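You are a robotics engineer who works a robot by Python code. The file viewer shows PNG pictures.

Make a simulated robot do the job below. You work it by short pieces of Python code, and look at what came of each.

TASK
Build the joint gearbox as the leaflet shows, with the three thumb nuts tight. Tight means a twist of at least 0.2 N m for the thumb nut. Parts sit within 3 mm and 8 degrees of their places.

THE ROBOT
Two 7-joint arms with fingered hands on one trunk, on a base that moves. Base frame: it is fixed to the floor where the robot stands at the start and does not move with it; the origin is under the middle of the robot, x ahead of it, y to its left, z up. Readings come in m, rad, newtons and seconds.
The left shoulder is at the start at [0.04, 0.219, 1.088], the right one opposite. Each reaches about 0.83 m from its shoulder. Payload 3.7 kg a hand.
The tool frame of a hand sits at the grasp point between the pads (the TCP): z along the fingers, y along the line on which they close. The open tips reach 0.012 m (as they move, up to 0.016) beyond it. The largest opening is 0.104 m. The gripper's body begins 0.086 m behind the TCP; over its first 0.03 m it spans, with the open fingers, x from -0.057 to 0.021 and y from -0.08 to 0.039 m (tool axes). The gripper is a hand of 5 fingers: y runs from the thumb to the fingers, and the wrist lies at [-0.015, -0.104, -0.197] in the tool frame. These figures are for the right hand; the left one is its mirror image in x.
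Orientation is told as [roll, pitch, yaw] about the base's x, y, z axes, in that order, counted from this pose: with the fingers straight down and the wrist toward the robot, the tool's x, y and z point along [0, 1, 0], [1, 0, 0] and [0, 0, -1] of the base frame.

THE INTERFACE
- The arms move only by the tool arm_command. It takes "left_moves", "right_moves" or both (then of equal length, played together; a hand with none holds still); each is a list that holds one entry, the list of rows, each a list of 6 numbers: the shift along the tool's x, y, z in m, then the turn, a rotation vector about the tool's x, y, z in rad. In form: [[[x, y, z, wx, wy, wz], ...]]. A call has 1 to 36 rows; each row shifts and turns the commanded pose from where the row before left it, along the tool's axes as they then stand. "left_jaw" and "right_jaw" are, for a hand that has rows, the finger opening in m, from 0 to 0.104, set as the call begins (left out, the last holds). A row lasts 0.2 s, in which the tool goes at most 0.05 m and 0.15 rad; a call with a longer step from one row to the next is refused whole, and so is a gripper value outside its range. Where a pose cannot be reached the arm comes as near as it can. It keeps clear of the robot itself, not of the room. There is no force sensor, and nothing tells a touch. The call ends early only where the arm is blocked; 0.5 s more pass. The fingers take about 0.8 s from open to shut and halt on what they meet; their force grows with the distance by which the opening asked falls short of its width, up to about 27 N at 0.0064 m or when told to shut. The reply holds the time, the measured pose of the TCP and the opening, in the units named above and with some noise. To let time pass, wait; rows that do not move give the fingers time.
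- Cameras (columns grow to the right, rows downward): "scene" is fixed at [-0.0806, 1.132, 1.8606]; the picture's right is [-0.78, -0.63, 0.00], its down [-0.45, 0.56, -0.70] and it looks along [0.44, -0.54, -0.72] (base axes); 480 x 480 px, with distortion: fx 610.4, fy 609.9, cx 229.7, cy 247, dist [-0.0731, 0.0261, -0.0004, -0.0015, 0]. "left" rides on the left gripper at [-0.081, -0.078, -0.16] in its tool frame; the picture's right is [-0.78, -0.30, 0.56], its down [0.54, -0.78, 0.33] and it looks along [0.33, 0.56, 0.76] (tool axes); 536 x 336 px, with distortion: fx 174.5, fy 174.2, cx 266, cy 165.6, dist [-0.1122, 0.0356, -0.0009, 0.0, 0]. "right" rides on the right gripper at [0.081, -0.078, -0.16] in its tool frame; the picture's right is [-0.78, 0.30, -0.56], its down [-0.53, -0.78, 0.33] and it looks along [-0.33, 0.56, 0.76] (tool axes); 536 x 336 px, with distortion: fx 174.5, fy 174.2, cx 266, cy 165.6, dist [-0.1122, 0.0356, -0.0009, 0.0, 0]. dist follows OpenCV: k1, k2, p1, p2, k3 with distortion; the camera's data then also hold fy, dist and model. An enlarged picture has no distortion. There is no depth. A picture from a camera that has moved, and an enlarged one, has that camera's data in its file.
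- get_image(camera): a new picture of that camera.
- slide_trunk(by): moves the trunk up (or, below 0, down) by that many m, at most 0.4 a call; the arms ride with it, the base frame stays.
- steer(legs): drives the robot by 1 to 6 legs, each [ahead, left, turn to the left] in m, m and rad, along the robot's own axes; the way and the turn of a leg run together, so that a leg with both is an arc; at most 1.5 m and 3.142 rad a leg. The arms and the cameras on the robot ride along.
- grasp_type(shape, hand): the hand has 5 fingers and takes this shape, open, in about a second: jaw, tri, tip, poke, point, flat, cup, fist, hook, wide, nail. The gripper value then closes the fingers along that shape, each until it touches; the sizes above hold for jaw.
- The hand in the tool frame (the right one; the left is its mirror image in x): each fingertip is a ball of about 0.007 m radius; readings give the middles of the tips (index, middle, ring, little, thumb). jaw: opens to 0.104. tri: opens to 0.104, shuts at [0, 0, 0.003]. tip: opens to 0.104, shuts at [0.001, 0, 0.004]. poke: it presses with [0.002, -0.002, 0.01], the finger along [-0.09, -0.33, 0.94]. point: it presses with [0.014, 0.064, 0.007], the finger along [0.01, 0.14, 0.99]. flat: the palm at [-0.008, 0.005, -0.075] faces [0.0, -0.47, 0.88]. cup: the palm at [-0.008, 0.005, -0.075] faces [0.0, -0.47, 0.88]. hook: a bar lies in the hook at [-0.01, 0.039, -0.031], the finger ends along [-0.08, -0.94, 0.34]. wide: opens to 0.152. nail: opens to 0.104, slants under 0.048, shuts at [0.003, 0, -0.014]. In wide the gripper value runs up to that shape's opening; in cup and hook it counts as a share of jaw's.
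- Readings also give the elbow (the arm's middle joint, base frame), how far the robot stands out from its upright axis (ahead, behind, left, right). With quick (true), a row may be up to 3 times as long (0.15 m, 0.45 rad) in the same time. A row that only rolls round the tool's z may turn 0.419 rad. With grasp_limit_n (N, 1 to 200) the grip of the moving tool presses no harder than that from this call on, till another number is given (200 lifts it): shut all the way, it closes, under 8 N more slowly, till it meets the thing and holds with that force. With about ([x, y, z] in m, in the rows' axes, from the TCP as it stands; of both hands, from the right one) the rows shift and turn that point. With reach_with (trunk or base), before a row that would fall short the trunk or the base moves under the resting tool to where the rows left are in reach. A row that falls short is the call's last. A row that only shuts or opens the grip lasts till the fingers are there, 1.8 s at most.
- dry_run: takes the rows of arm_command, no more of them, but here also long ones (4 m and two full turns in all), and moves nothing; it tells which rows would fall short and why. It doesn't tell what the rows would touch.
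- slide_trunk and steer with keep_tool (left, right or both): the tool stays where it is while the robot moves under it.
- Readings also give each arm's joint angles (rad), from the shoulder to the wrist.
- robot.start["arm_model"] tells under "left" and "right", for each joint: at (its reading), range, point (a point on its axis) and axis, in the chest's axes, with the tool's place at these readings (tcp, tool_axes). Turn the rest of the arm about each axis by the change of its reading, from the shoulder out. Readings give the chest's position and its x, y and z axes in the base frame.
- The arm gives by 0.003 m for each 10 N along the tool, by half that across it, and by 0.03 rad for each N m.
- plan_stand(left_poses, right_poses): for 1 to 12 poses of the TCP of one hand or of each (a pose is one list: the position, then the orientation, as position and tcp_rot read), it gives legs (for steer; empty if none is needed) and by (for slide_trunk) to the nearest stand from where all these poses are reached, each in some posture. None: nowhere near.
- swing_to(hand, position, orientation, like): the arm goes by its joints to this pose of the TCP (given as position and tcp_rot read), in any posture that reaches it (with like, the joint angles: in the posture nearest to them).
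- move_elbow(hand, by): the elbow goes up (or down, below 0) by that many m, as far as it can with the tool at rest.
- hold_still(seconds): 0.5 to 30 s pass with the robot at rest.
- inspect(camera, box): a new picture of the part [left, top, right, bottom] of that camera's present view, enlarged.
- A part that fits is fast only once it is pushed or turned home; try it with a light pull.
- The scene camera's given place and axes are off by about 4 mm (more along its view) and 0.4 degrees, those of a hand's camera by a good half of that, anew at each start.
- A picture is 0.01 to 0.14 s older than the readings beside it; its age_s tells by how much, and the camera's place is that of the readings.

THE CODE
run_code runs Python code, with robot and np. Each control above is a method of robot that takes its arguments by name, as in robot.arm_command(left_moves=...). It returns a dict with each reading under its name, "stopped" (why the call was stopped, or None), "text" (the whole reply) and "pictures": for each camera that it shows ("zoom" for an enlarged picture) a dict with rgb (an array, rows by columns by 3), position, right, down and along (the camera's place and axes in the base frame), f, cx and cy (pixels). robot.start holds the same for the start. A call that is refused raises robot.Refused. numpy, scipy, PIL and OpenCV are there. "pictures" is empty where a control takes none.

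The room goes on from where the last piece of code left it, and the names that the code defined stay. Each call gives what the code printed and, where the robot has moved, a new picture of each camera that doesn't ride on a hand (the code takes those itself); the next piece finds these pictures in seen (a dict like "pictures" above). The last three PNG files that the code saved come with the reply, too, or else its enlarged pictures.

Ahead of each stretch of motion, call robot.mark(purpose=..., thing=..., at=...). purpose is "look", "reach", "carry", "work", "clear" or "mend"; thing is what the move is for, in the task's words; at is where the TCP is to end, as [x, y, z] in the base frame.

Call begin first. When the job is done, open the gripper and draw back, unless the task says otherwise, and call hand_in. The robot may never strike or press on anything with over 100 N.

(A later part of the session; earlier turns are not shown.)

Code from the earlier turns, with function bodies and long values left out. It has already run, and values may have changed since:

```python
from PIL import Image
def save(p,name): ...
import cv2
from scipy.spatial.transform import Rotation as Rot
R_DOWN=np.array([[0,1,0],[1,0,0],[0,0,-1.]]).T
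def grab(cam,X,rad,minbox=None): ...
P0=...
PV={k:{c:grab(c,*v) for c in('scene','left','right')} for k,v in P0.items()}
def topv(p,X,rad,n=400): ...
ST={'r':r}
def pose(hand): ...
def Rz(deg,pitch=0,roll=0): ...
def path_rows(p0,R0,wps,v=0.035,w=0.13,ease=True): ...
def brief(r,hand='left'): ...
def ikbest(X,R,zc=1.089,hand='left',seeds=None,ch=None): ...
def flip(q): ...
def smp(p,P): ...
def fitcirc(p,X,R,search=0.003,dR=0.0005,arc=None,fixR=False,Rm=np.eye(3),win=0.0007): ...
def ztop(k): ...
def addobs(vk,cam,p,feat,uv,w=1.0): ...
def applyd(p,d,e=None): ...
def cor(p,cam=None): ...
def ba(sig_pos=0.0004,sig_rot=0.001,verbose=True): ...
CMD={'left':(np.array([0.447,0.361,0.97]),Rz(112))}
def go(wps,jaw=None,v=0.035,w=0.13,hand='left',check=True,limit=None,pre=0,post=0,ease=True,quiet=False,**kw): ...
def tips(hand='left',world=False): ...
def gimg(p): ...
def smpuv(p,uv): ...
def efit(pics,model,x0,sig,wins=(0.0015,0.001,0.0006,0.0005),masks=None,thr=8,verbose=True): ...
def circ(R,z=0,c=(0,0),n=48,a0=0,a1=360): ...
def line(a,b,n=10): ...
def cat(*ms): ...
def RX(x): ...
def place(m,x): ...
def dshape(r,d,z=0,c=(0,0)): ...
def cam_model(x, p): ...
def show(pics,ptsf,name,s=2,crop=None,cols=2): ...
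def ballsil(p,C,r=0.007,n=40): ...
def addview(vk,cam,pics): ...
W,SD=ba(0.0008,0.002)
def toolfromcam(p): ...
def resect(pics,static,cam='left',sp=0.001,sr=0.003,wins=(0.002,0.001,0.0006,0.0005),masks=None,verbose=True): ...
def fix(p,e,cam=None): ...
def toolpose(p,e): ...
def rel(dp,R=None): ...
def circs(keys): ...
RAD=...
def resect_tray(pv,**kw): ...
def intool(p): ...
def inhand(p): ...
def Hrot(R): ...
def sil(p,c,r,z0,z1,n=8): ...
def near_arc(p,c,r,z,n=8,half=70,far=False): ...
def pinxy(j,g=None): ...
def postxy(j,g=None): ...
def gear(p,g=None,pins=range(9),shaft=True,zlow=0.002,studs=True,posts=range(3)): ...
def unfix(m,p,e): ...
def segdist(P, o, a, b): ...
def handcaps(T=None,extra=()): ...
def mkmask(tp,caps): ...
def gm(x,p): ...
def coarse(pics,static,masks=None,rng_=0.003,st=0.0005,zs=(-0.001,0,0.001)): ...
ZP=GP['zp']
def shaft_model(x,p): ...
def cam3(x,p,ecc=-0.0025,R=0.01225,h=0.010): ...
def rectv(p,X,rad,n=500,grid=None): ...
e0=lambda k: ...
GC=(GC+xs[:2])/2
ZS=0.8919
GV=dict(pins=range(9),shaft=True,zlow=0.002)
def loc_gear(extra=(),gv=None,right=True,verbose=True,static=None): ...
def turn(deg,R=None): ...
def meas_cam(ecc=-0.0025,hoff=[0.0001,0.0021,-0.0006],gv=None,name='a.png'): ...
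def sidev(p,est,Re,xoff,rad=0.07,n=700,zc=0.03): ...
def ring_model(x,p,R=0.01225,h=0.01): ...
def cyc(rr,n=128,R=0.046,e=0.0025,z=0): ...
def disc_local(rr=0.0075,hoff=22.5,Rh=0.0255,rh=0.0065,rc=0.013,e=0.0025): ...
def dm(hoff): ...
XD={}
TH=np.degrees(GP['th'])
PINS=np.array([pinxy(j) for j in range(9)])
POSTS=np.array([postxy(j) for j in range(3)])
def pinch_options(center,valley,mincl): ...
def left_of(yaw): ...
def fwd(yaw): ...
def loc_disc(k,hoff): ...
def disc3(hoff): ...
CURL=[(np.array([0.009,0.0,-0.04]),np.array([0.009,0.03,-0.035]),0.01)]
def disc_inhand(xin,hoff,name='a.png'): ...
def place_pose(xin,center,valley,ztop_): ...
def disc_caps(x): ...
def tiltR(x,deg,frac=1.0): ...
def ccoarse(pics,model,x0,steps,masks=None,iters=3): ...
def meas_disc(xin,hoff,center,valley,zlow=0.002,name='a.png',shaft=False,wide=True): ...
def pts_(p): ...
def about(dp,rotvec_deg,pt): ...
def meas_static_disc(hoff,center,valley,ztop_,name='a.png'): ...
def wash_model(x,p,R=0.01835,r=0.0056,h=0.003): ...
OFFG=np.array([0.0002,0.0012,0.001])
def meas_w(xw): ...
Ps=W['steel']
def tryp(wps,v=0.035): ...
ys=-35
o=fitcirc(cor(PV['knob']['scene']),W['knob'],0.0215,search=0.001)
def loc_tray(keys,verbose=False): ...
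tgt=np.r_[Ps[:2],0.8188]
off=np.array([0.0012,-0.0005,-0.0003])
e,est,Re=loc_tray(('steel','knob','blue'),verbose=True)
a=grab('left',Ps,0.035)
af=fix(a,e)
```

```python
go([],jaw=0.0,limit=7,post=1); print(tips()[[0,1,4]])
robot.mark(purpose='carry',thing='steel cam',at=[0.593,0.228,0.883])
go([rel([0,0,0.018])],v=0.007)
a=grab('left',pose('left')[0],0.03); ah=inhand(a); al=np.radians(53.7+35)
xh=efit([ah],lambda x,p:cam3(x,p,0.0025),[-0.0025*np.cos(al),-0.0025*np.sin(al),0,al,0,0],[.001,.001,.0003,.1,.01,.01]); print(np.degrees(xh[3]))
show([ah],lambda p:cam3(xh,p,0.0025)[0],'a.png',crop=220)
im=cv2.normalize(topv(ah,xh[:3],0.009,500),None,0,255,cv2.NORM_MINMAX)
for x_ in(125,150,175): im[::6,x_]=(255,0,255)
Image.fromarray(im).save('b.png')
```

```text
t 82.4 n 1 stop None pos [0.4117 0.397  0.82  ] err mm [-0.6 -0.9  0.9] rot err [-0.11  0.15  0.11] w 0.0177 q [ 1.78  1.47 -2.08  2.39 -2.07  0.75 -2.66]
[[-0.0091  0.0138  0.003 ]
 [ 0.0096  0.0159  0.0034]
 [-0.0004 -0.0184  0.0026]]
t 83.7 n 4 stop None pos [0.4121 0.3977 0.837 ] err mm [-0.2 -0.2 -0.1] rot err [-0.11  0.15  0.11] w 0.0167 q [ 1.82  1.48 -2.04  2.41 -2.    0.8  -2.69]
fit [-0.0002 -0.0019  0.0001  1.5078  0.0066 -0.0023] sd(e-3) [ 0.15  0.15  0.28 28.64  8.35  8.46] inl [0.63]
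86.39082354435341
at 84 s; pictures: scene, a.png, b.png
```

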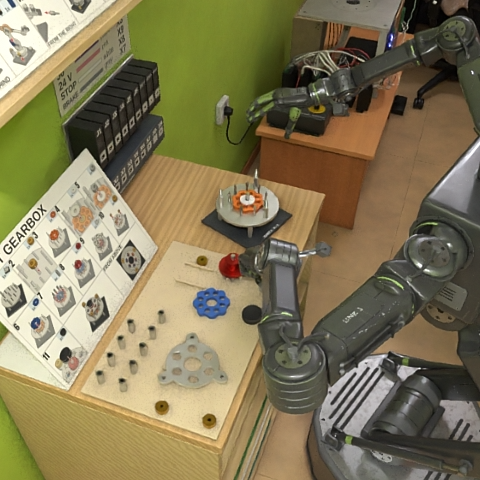

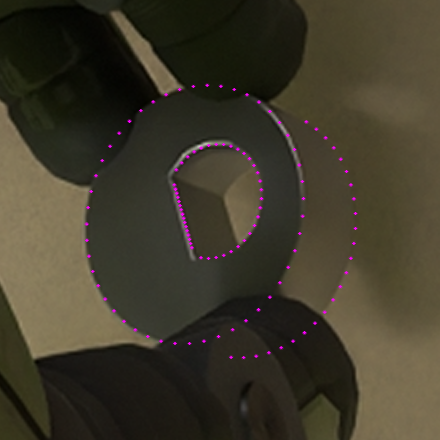

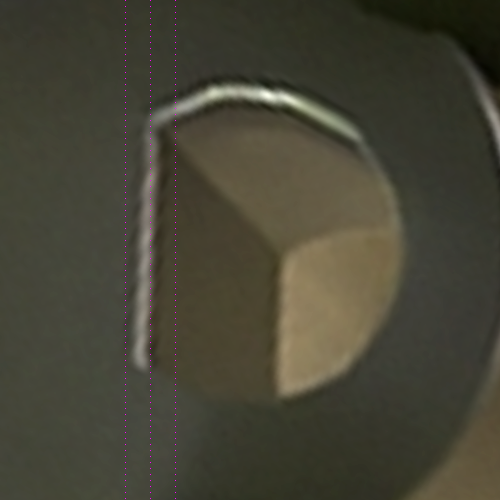

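```python
Rp=Rz(3.0); hov=np.r_[GC,ZS+0.010+0.004]-Hrot(Rp)@xh[:3]; print(hov)
robot.mark(purpose='carry',thing='steel cam',at=[float(v) for v in hov])
go([([0.425,0.385,0.895],Rz(-32)),([0.51,0.30,0.955],Rz(-12)),(hov+[-0.008,0.008,0.04],Rp),(hov+OFFG+[0,0,0.014],Rp),(hov+OFFG,Rp)],v=0.03,post=2)
gvw=dict(GV,shaft=False,zlow=0.012)
xc,d=meas_cam(0.0025,xh[:3]+[0,0,-0.0003],gvw)
```

```text
[0.5932 0.2276 0.9058]
t 87.5 n 15 stop None pos [0.5955 0.2284 0.9077] err mm [ 2.1 -0.4  0.9] rot err [ 0.11  0.12 -0.02] w 0.0168 q [ 1.89  0.48 -1.92  1.8  -2.    1.21 -1.63]
true [0.594  0.2278 0.9067] true-cmd mm [ 0.5 -1.1 -0.1] rot [0.2  0.16 0.08]
fit [0.5945 0.2262 0.9061 1.5609 0.0256 0.0135] sd(e-3) [ 0.05  0.07  0.06 22.87  4.66  7.11] inl [0.73, 0.78]
[89.4319  1.4661  0.7749] in hand [ 0.0004 -0.0016 -0.0006]
hole bottom - shaft top (mm) [1.17 0.73 4.25]
at 88 s; pictures: scene, a.png
```

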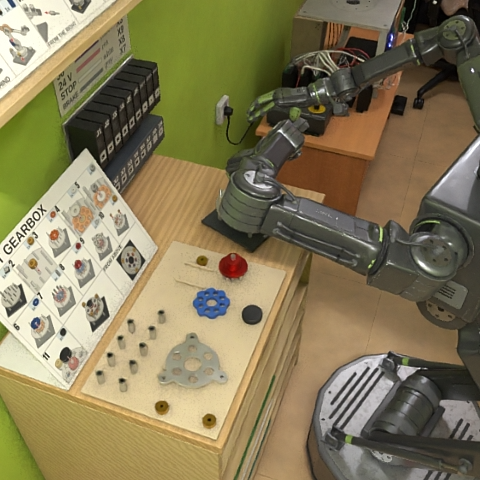

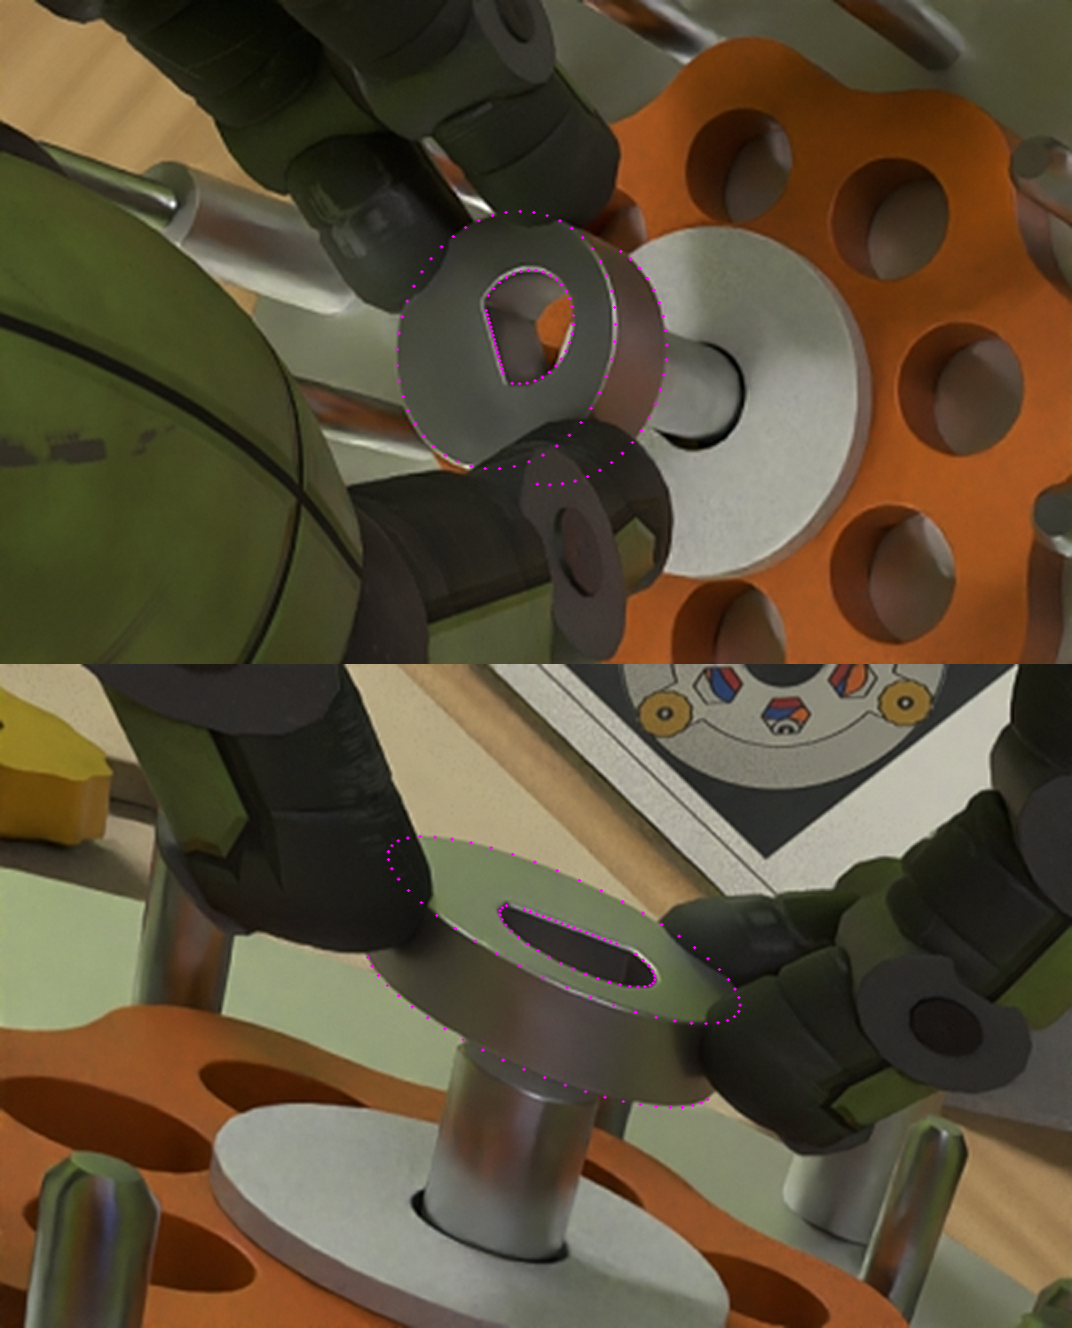

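```python
go([rel([-0.0010,-0.0006,-0.0032])],v=0.002,post=1)
xc,d=meas_cam(0.0025,[0.0004,-0.0016,-0.0006],gvw)
```

```text
t 88.4 n 3 stop None pos [0.5934 0.228  0.9041] err mm [ 1.  -0.2  0.5] rot err [ 0.11  0.12 -0.02] w 0.0168 q [ 1.88  0.47 -1.92  1.81 -2.01  1.21 -1.62]
true [0.5932 0.2275 0.9035] true-cmd mm [ 0.8 -0.7 -0.1] rot [0.08 0.17 0.06]
fit [0.5937 0.2258 0.9031 1.562  0.0265 0.0089] sd(e-3) [ 0.05  0.07  0.06 22.42  4.81  7.2 ] inl [0.78, 0.8]
[89.4968  1.5156  0.5114] in hand [ 0.0003 -0.0017 -0.0004]
hole bottom - shaft top (mm) [0.38 0.35 1.19]
at 88 s; pictures: scene, a.png
```

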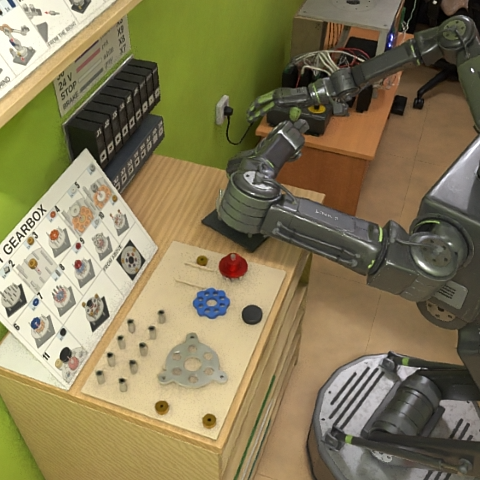

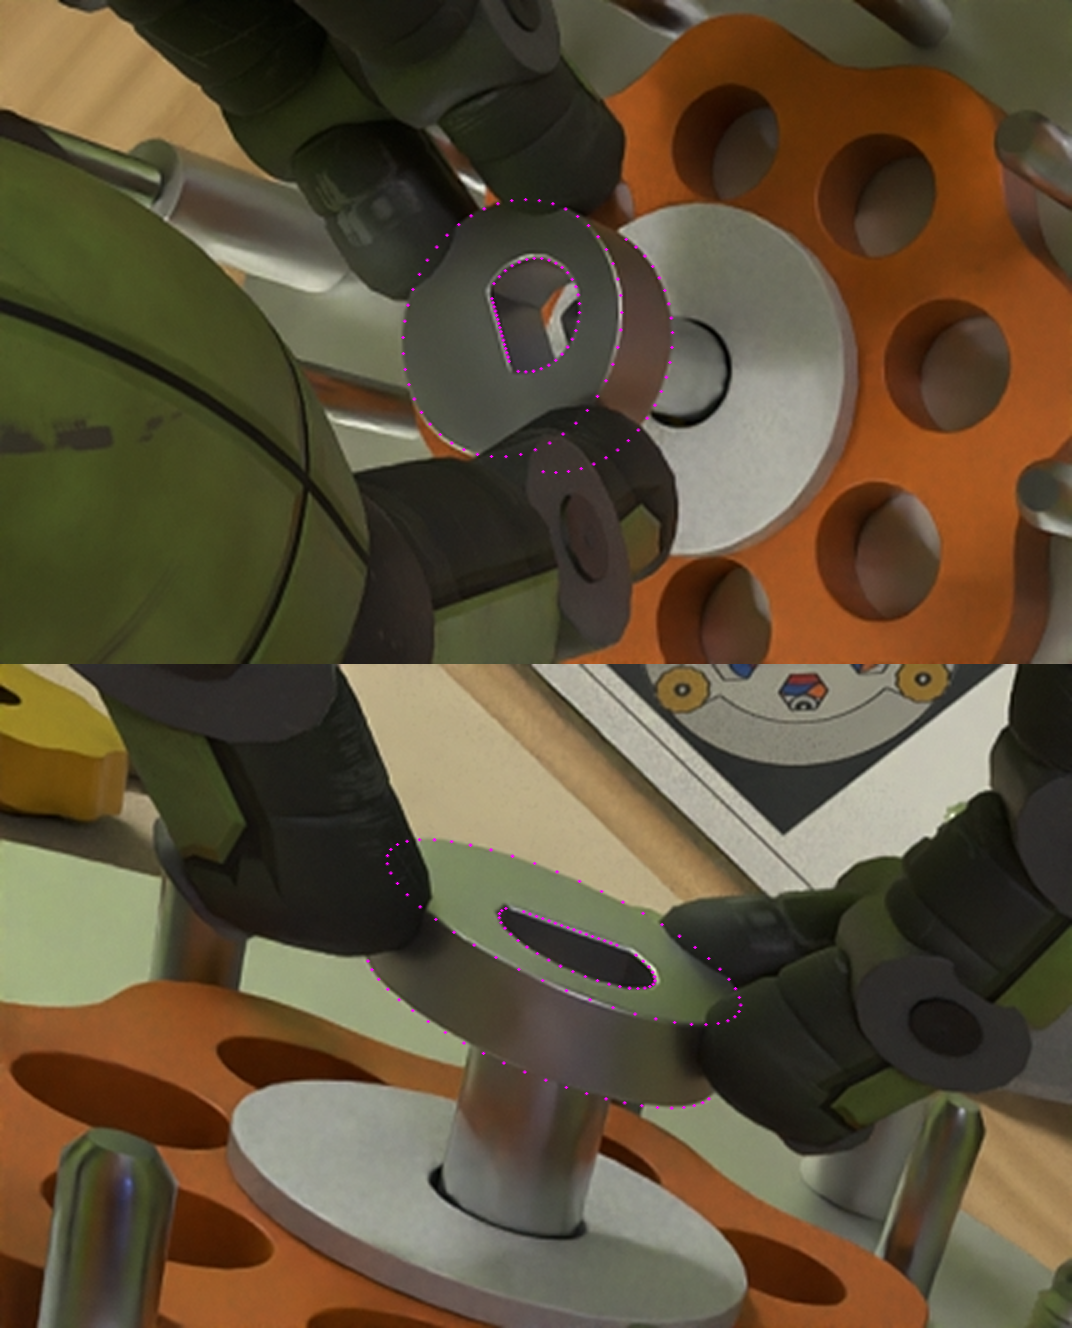

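```python
go([rel([-0.0002,-0.0002,-0.0008]),rel([-0.0002,-0.0002,-0.004])],v=0.001,ease=False)
xc,d=meas_cam(0.0025,[0.0004,-0.0016,-0.0006],gvw)
```

```text
t 89.5 n 5 stop None pos [0.5933 0.2265 0.9003] err mm [ 1.1 -1.5  0.7] rot err [ 0.11  0.12 -0.02] w 0.0168 q [ 1.88  0.47 -1.92  1.81 -2.02  1.21 -1.62]
true [0.5924 0.2273 0.9002] true-cmd mm [ 0.2 -0.8  0.6] rot [ 0.09  0.18 -0.  ]
fit [0.5926 0.2254 0.9002 1.5623 0.0242 0.0091] sd(e-3) [ 0.05  0.07  0.06 23.21  4.65  6.95] inl [0.76, 0.8]
[89.516   1.3858  0.5224] in hand [ 0.0001 -0.0019 -0.    ]
hole bottom - shaft top (mm) [-0.64 -0.06 -1.7 ]
at 90 s; pictures: scene, a.png
```

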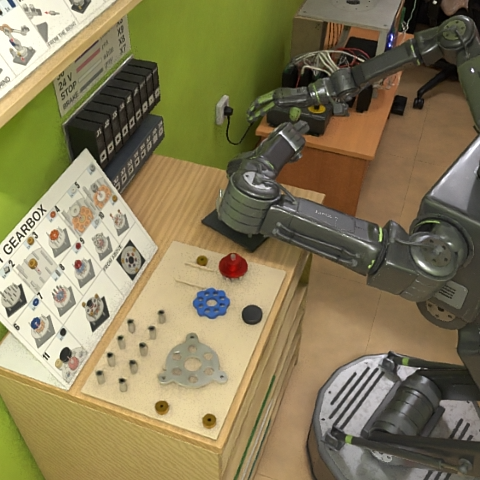

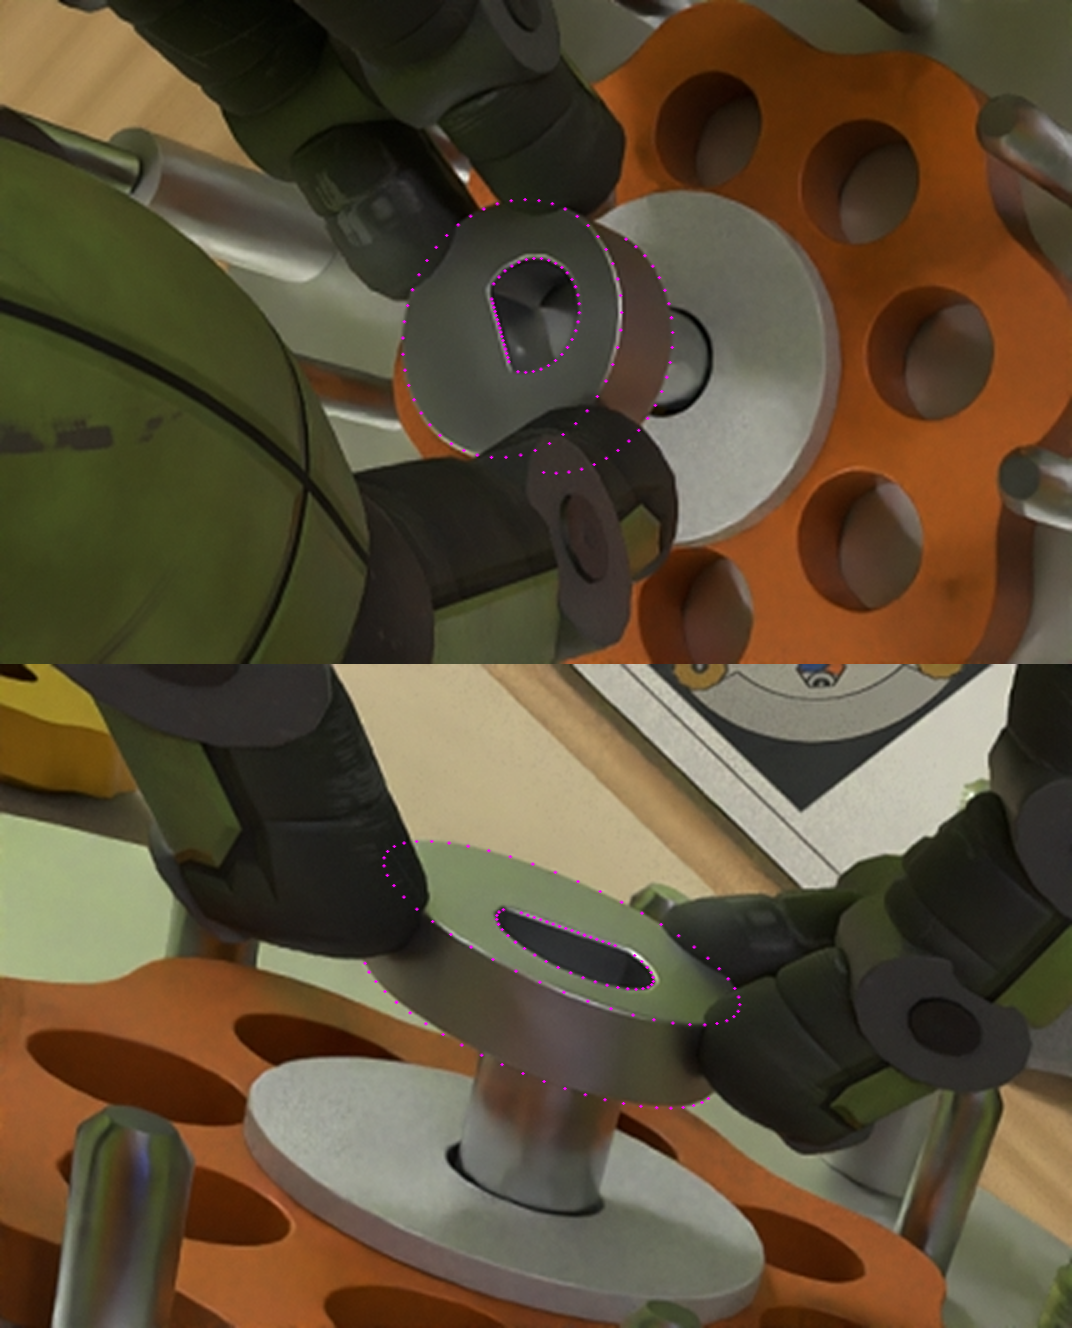

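```python
go([rel([0.0005,0.0001,-0.002]),rel([0.0006,0.0003,-0.016])],v=0.004)
xc,d=meas_cam(0.0025,[0.0002,-0.0018,-0.0003],dict(gvw,zlow=0.012)); print('bottom over plate',xc[2]-0.01-ZP)
```

```text
t 91.0 n 6 stop None pos [0.5931 0.2289 0.885 ] err mm [0.3 0.6 1.4] rot err [0.11 0.18 0.15] w 0.0168 q [ 1.85  0.47 -1.94  1.81 -2.06  1.19 -1.6 ]
true [0.5933 0.2271 0.8845] true-cmd mm [ 0.4 -1.2  0.9] rot [0.21 0.14 0.08]
fit [0.5936 0.2255 0.8843 1.5873 0.0291 0.0084] sd(e-3) [ 0.06  0.1   0.09 31.71  6.21  8.61] inl [0.56, 0.51]
[90.9481  1.668   0.4785] in hand [ 0.0002 -0.0017 -0.0003]
hole bottom - shaft top (mm) [  0.35   0.04 -17.62]
bottom over plate 0.015482232958732078
at 91 s; pictures: scene, a.png
```

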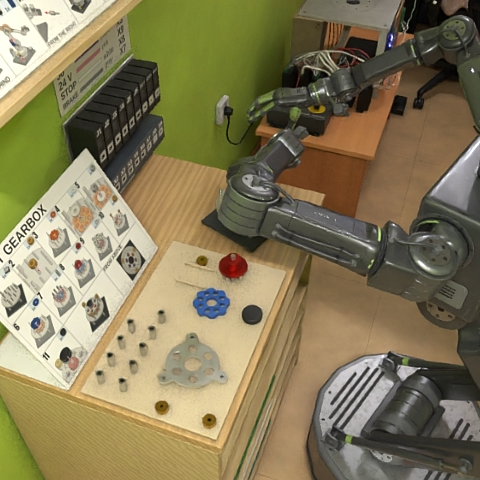

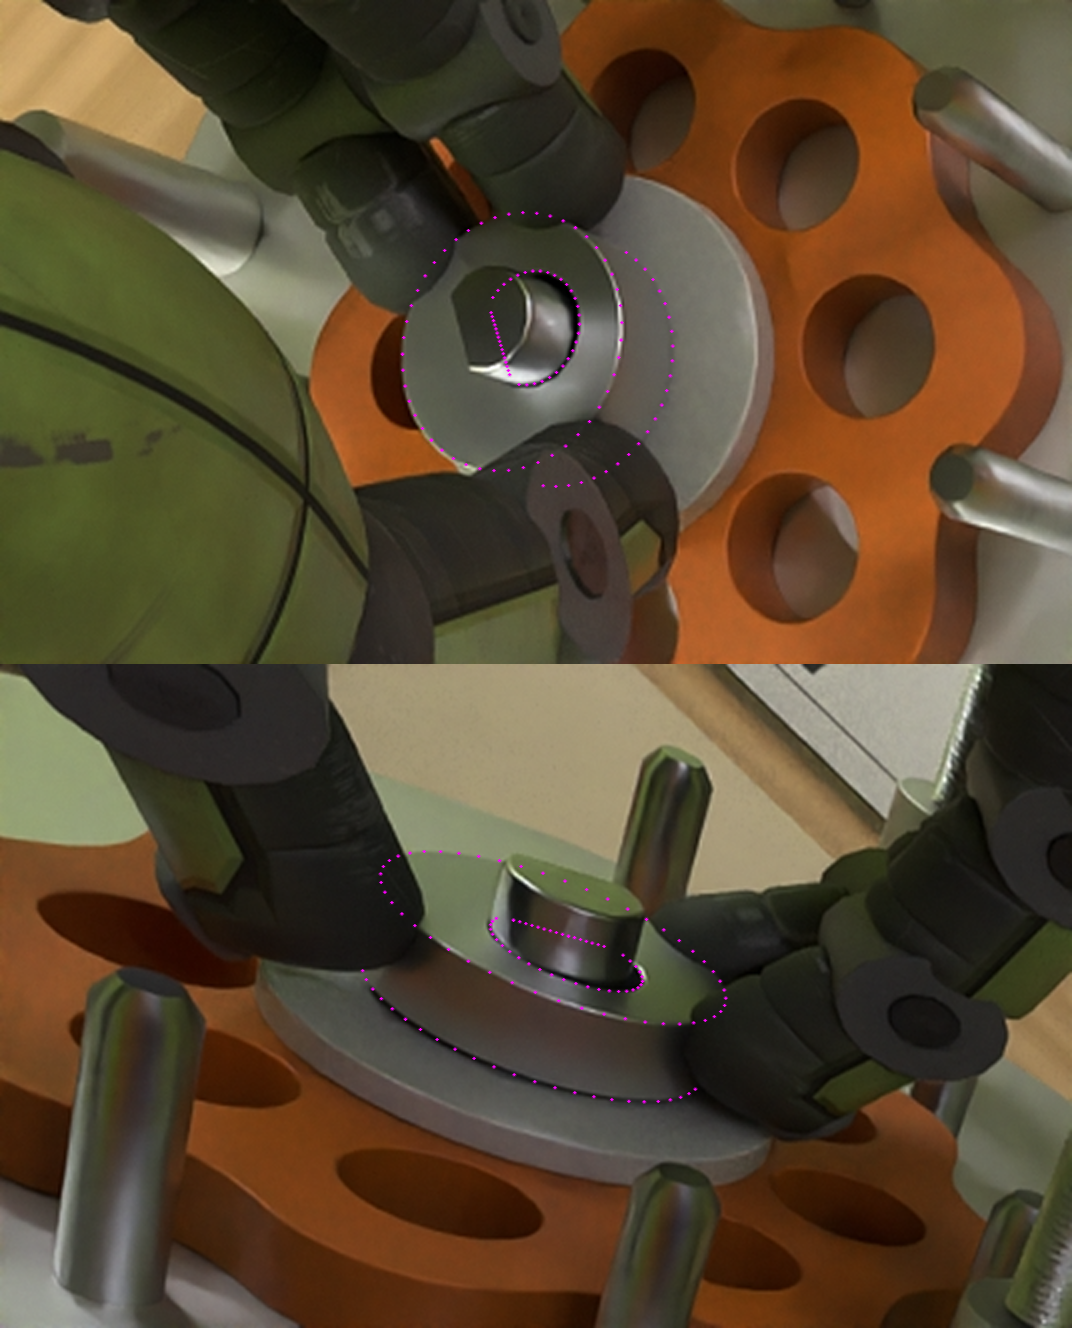

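```python
go([rel([-0.0002,0,-0.0011])],v=0.003)
robot.mark(purpose='clear',thing='steel cam',at=[0.585,0.25,0.955])
go([],jaw=0.028,post=1)
go([rel([0,0,0.035]),(np.array([0.585,0.25,0.958]),Rz(12))],v=0.025)
g=loc_gear(CURL,dict(GV,shaft=True,zlow=0.014),verbose=False); est,Re=g['tool']
lf=fix(grab('left',[*GC,0.878],0.035),g['left']); rf=fix(grab('right',[GC[0]+0.003,GC[1],0.878],0.03),g['right'])
def ring_model(x,p,R=0.01225,h=0.01): return cat(near_arc(p,x[:2],R,x[2],48,150),near_arc(p,x[:2],R+0.0002,x[2]-h,24,80))
xk2=efit([lf,rf],ring_model,[GC[0],GC[1]+0.0025,ZP+0.024],[.001]*3); print((xk2-[*GC,ZP])*1000)
show([lf,rf],lambda p:ring_model(xk2,p)[0],'a.png',cols=1)
```

```text
t 91.5 n 1 stop None pos [0.5929 0.2286 0.8841] err mm [0.3 0.3 1.6] rot err [ 0.11  0.06 -0.02] w 0.0168 q [ 1.85  0.47 -1.94  1.81 -2.06  1.19 -1.59]
t 92.8 n 1 stop None pos [0.5932 0.2295 0.8832] err mm [0.6 1.2 0.7] rot err [ 0.11  0.18 -0.02] w 0.0266 q [ 1.85  0.47 -1.94  1.81 -2.06  1.19 -1.59]
t 94.3 n 5 stop None pos [0.5868 0.2494 0.958 ] err mm [ 1.8 -0.6  0. ] rot err [-0.07  0.04 -0.31] w 0.0266 q [ 2.    0.5  -1.88  1.83 -1.88  1.35 -1.57]
true [0.585  0.2482 0.9578] true-cmd mm [ 0.  -1.8 -0.2] rot [ 0.05 -0.06 -0.17]
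fit [0.5927 0.2283 0.8829] sd(e-3) [0.05 0.09 0.08] inl [0.82, 0.9]
[-0.4558  2.5594 24.0584]
at 94 s; pictures: scene, a.png
```

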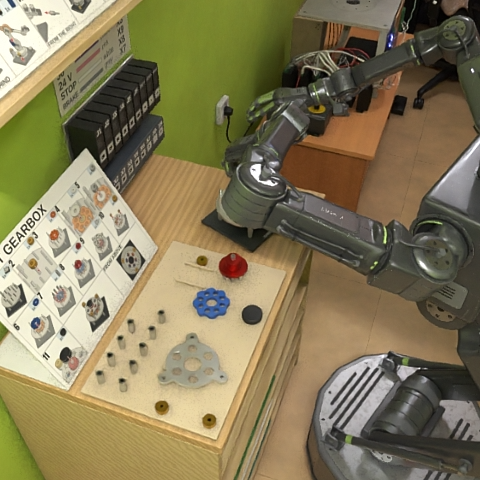

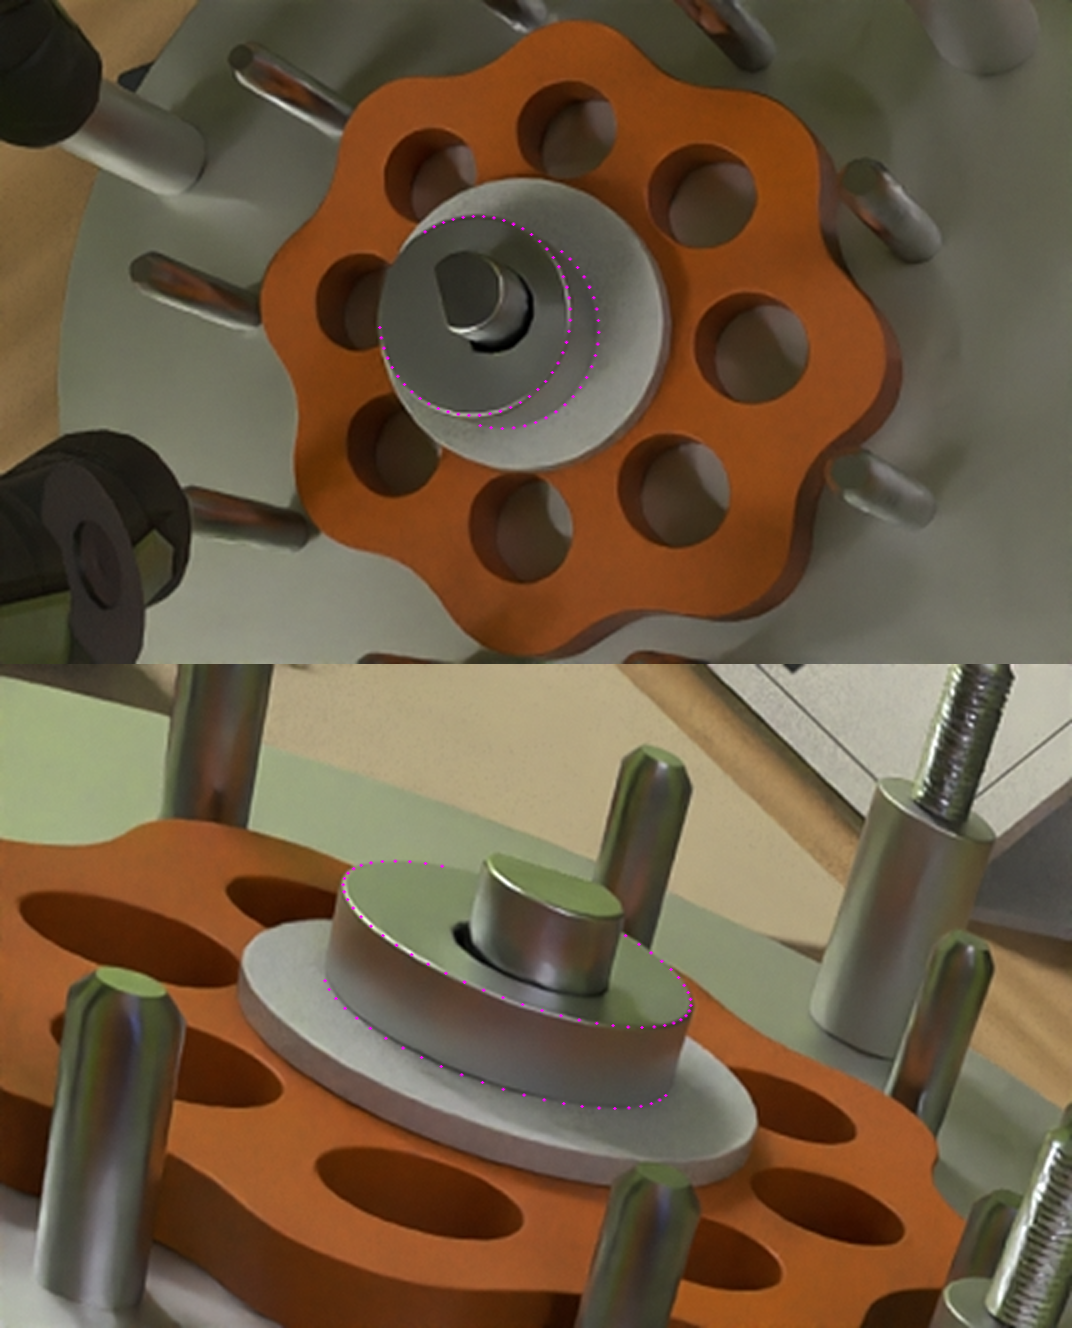

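```python
yb=41.9; Pb=XD['blue'][:3]+0.0013*left_of(yb)+0.0011*fwd(yb)
robot.mark(purpose='reach',thing='blue disc',at=[float(Pb[0]),float(Pb[1]),0.8186])
r=robot.grasp_type(shape='tip',hand='left'); ST['r']=r
go([([0.52,0.42,0.945],Rz(32)),([Pb[0]+0.003,Pb[1]-0.006,0.885],Rz(yb)),([Pb[0],Pb[1]+0.001,0.843],Rz(yb))],jaw=0.096,v=0.04,post=1); print(tips()[[0,4]])
est,Re=loc_disc('blue',0)
```

```text
t 98.1 n 11 stop None pos [0.4833 0.4984 0.8448] err mm [ 1.2 -0.4  1.8] rot err [-0.29 -0.11 -0.25] w 0.0957 q [ 1.92  1.21 -2.16  2.24 -2.27  1.44 -1.28]
[[-0.0011  0.0535  0.0046]
 [ 0.0001 -0.055   0.003 ]]
fit [-0.0001 -0.0004  0.0003  0.001  -0.     -0.    ] sd(e-3) [0.47 0.34 0.41 2.17 2.21 1.41] inl [0.82]
true [0.4827 0.4971 0.8433] true-cmd mm [ 0.6 -1.7  0.3] rot [-0.17 -0.04 -0.05]
at 98 s; pictures: scene, a.png
```

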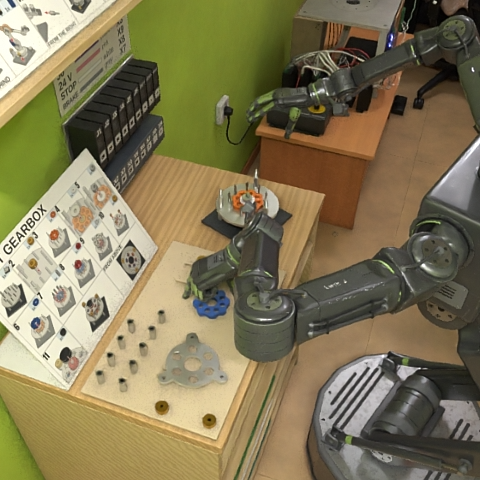

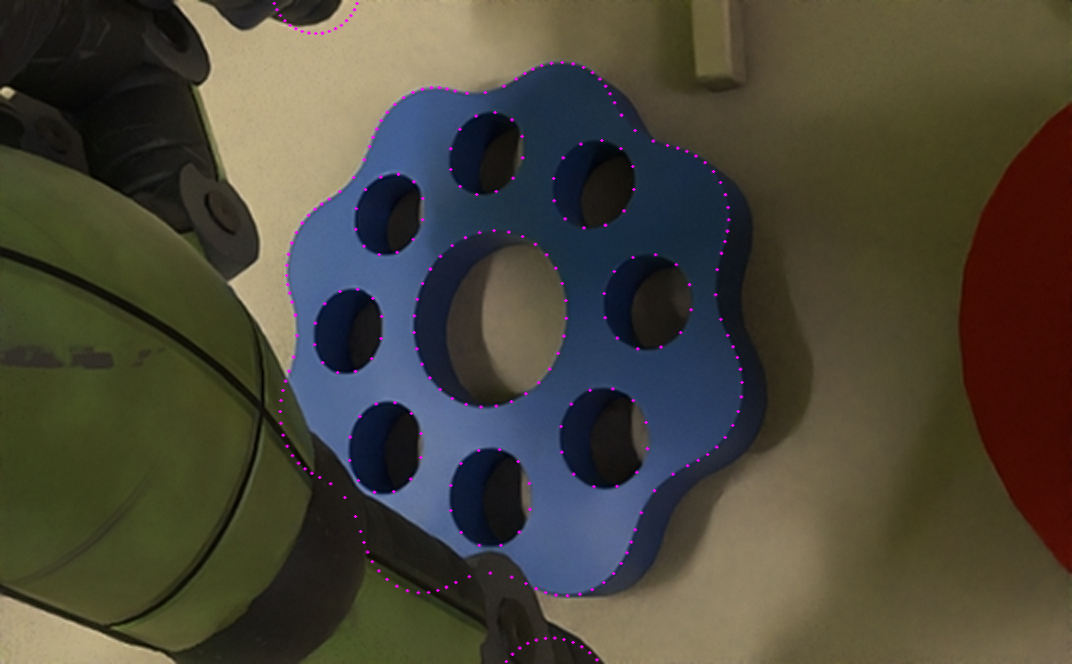

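```python
tgt=Pb.copy(); tgt[2]=0.8186
go([rel(tgt-est+[0,0.0002,0.0002])],v=0.01,post=1)
est,Re=loc_disc('blue',0); print('disc centre in hand',Hrot(Re).T@(XD['blue'][:3]-est))
```

```text
t 99.3 n 5 stop None pos [0.484  0.4983 0.8202] err mm [ 2.5 -1.4  1.7] rot err [-0.29 -0.11 -0.25] w 0.0957 q [ 1.83  1.21 -2.15  2.22 -2.34  1.41 -1.25]
fit [-0.0001 -0.0001  0.0003  0.0002 -0.0008  0.0019] sd(e-3) [0.45 0.31 0.42 2.29 2.4  1.58] inl [0.69]
true [0.4825 0.4983 0.8193] true-cmd mm [ 1.  -1.4  0.9] rot [-0.23 -0.11 -0.09]
disc centre in hand [-0.0018 -0.0014  0.0001]
at 99 s; pictures: scene, a.png
```

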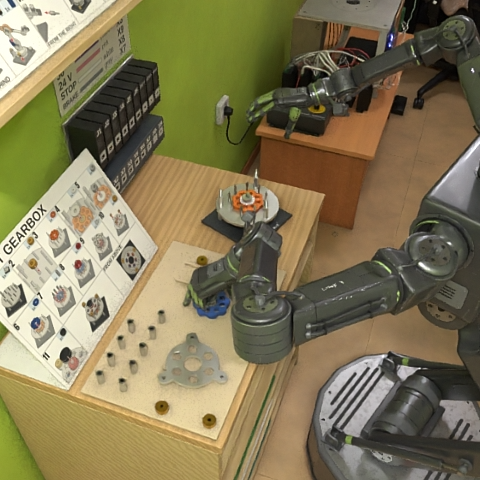

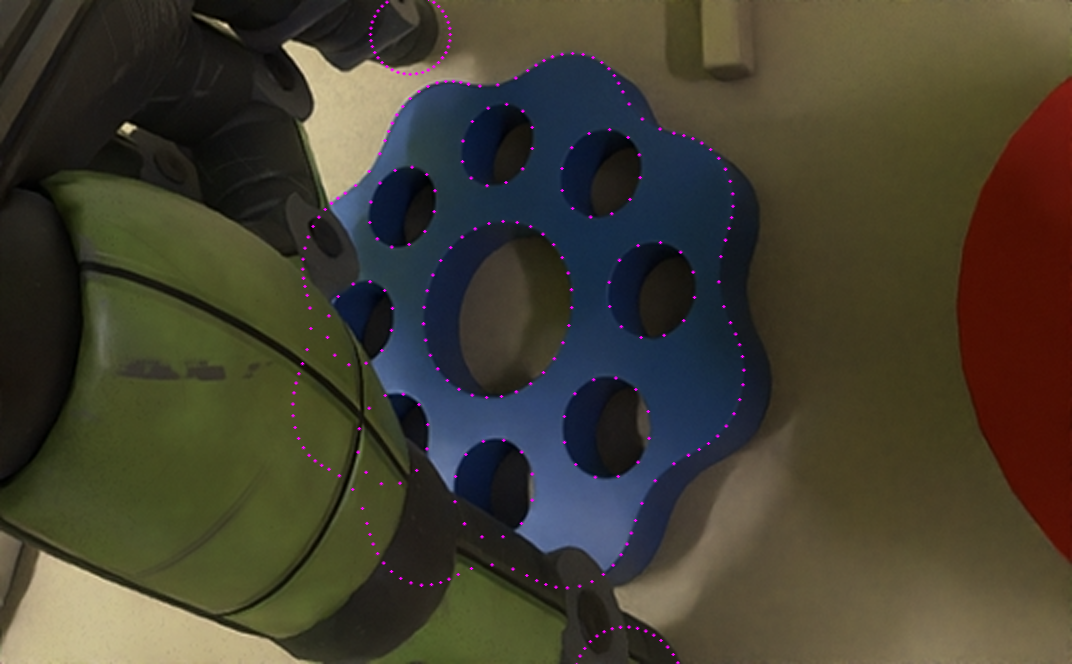

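```python
go([rel([-0.0003,-0.0003,-0.0006])],jaw=0.0,limit=7,post=6); print(tips()[[0,4]])
robot.mark(purpose='carry',thing='blue disc',at=[0.594,0.23,0.882])
go([rel([0,0,0.022])],v=0.008); print(tips()[[0,4]])
xin=disc_inhand(np.r_[-0.001,-0.0016,0.0005,np.radians(19.41-41.85),0,0],0)
```

```text
t 101.8 n 7 stop None pos [0.4827 0.4991 0.8195] err mm [ 1.5 -0.3  1.6] rot err [-0.25 -0.15 -0.19] w 0.0807 q [ 1.83  1.2  -2.15  2.22 -2.35  1.41 -1.24]
[[ 0.0002  0.0468  0.0053]
 [ 0.0006 -0.0429  0.0029]]
t 103.0 n 4 stop None pos [0.483  0.5002 0.8401] err mm [1.8 0.8 0.2] rot err [-0.29 -0.11 -0.25] w 0.0801 q [ 1.88  1.23 -2.12  2.23 -2.29  1.44 -1.29]
[[-0.0011  0.0465  0.005 ]
 [ 0.0006 -0.0429  0.0029]]
fit [-0.001  -0.0017  0.0006 -0.3972 -0.0296  0.0044] sd(e-3) [ 0.43  0.34  0.81  6.75 14.53 11.58] inl [0.1]
mm [-1.05 -1.71  0.57] deg [-22.76  -1.7    0.25]
at 103 s; pictures: scene, a.png
```

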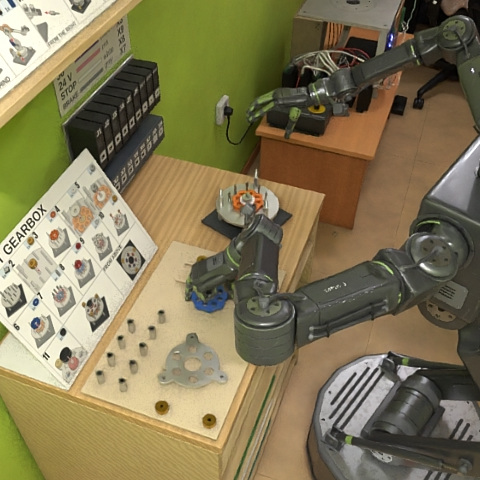

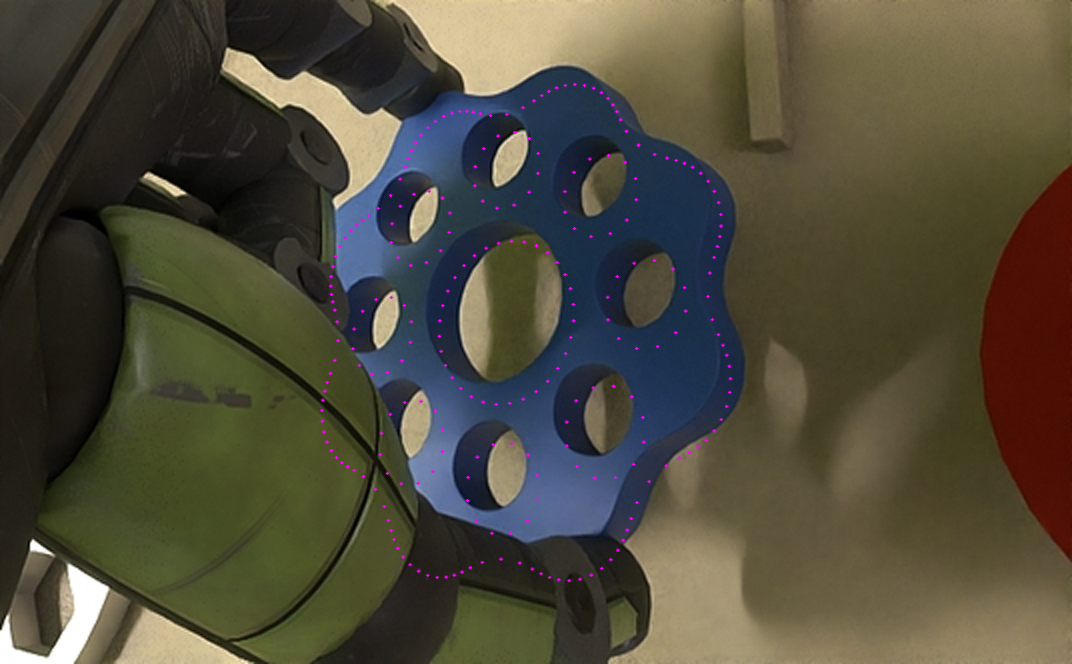

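```python
def disc_inhand(xin,hoff,name='a.png'):
    a=grab('left',pose('left')[0],0.055); ah=inhand(a); mk=mkmask((np.zeros(3),R_DOWN),handcaps(extra=CURL))
    x0=ccoarse([ah],disc3(hoff),xin,[.0015,.0015,.0005,.02,.015,.015])
    x=efit([ah],disc3(hoff),x0,[.002,.002,.002,.05,.05,.05],wins=(0.001,0.0006,0.0005),masks=mk); print('mm',(x[:3]*1000).round(2),'deg',np.degrees(x[3:]).round(2))
    show([ah],lambda p:disc3(hoff)(x,p)[0],name); return x
xin=disc_inhand(np.r_[0.003,-0.0016,0.0005,np.radians(19.41-41.85),0,0],0)
hov,Rp,yaw=place_pose(xin,xk2,TH+112.5,ZS+0.013); print(hov,yaw)
for t in([-0.0004,0.0466,0.005],[0.0006,-0.0429,0.003]): q=hov+Rp@t; print(np.sort(np.linalg.norm(PINS-q[:2],axis=1))[:2]*1000,np.linalg.norm(POSTS-q[:2],axis=1).min()*1000)
```

```text
fit [ 0.0024 -0.0017  0.0023 -0.4001 -0.0029 -0.0125] sd(e-3) [0.17 0.15 0.33 2.47 5.26 4.63] inl [0.59]
mm [ 2.4  -1.69  2.31] deg [-22.92  -0.16  -0.72]
[0.5898 0.2278 0.9026] 44.79936865569108
[15.7196 16.1665] 20.19574241612747
[ 8.3535 23.1156] 50.314374294711314
at 103 s; pictures: a.png
```

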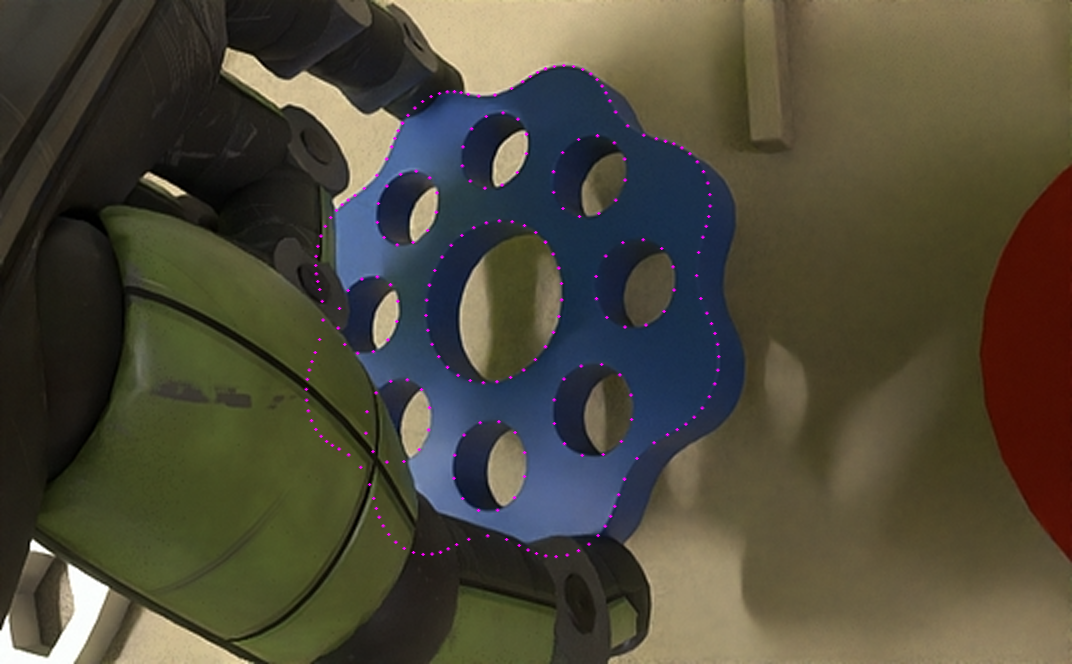

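```python
VB=TH+67.5
hov,Rp,yaw=place_pose(xin,xk2,VB,ZS+0.013); print(hov,yaw)
for t in([-0.0004,0.0466,0.005],[0.0006,-0.0429,0.003]): q=hov+Rp@t; print(np.sort(np.linalg.norm(PINS-q[:2],axis=1))[:2]*1000,np.linalg.norm(POSTS-q[:2],axis=1).min()*1000)
OFFG=np.array([-0.0003,0.001,0.0])
robot.mark(purpose='carry',thing='blue disc',at=[float(v) for v in hov])
go([([0.49,0.485,0.90],Rz(38)),([0.55,0.35,0.955],Rz(15)),(hov+[-0.004,0.012,0.046],Rp),(hov+OFFG+[0,0,0.02],Rp),(hov+OFFG,Rp)],v=0.03,post=2)
x,xin,bot,dv=meas_disc(xin,0,xk2,VB,zlow=0.012)
```

```text
[0.5903 0.23   0.9026] -0.2006313443089205
[12.2652 19.22  ] 46.403727767740534
[12.5125 19.4238] 20.413641820318688
t 107.2 n 17 stop None pos [0.5909 0.2312 0.9035] err mm [0.9 0.2 0.9] rot err [-0.23  0.06 -0.09] w 0.0809 q [ 1.86  0.51 -1.88  1.83 -2.03  1.2  -1.69]
true [0.5896 0.2298 0.9028] true-cmd mm [-0.4 -1.2  0.2] rot [-0.06 -0.02 -0.06]
fit [ 0.5921  0.2287  0.9046 -0.4054  0.0039 -0.0236] sd(e-3) [0.03 0.06 0.04 1.41 1.07 1.37] inl [0.61, 0.79]
bottom centre - target xy (mm) [-0.41  0.5 ] bottom over plate 35.77 angle err -0.11 tilt [ 0.22 -1.35]
in hand [ 2.44 -1.05  1.77] [-22.97   0.29  -1.33]
tips to pins [np.float64(0.013), np.float64(0.0132)]
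at 107 s; pictures: scene, a.png
```

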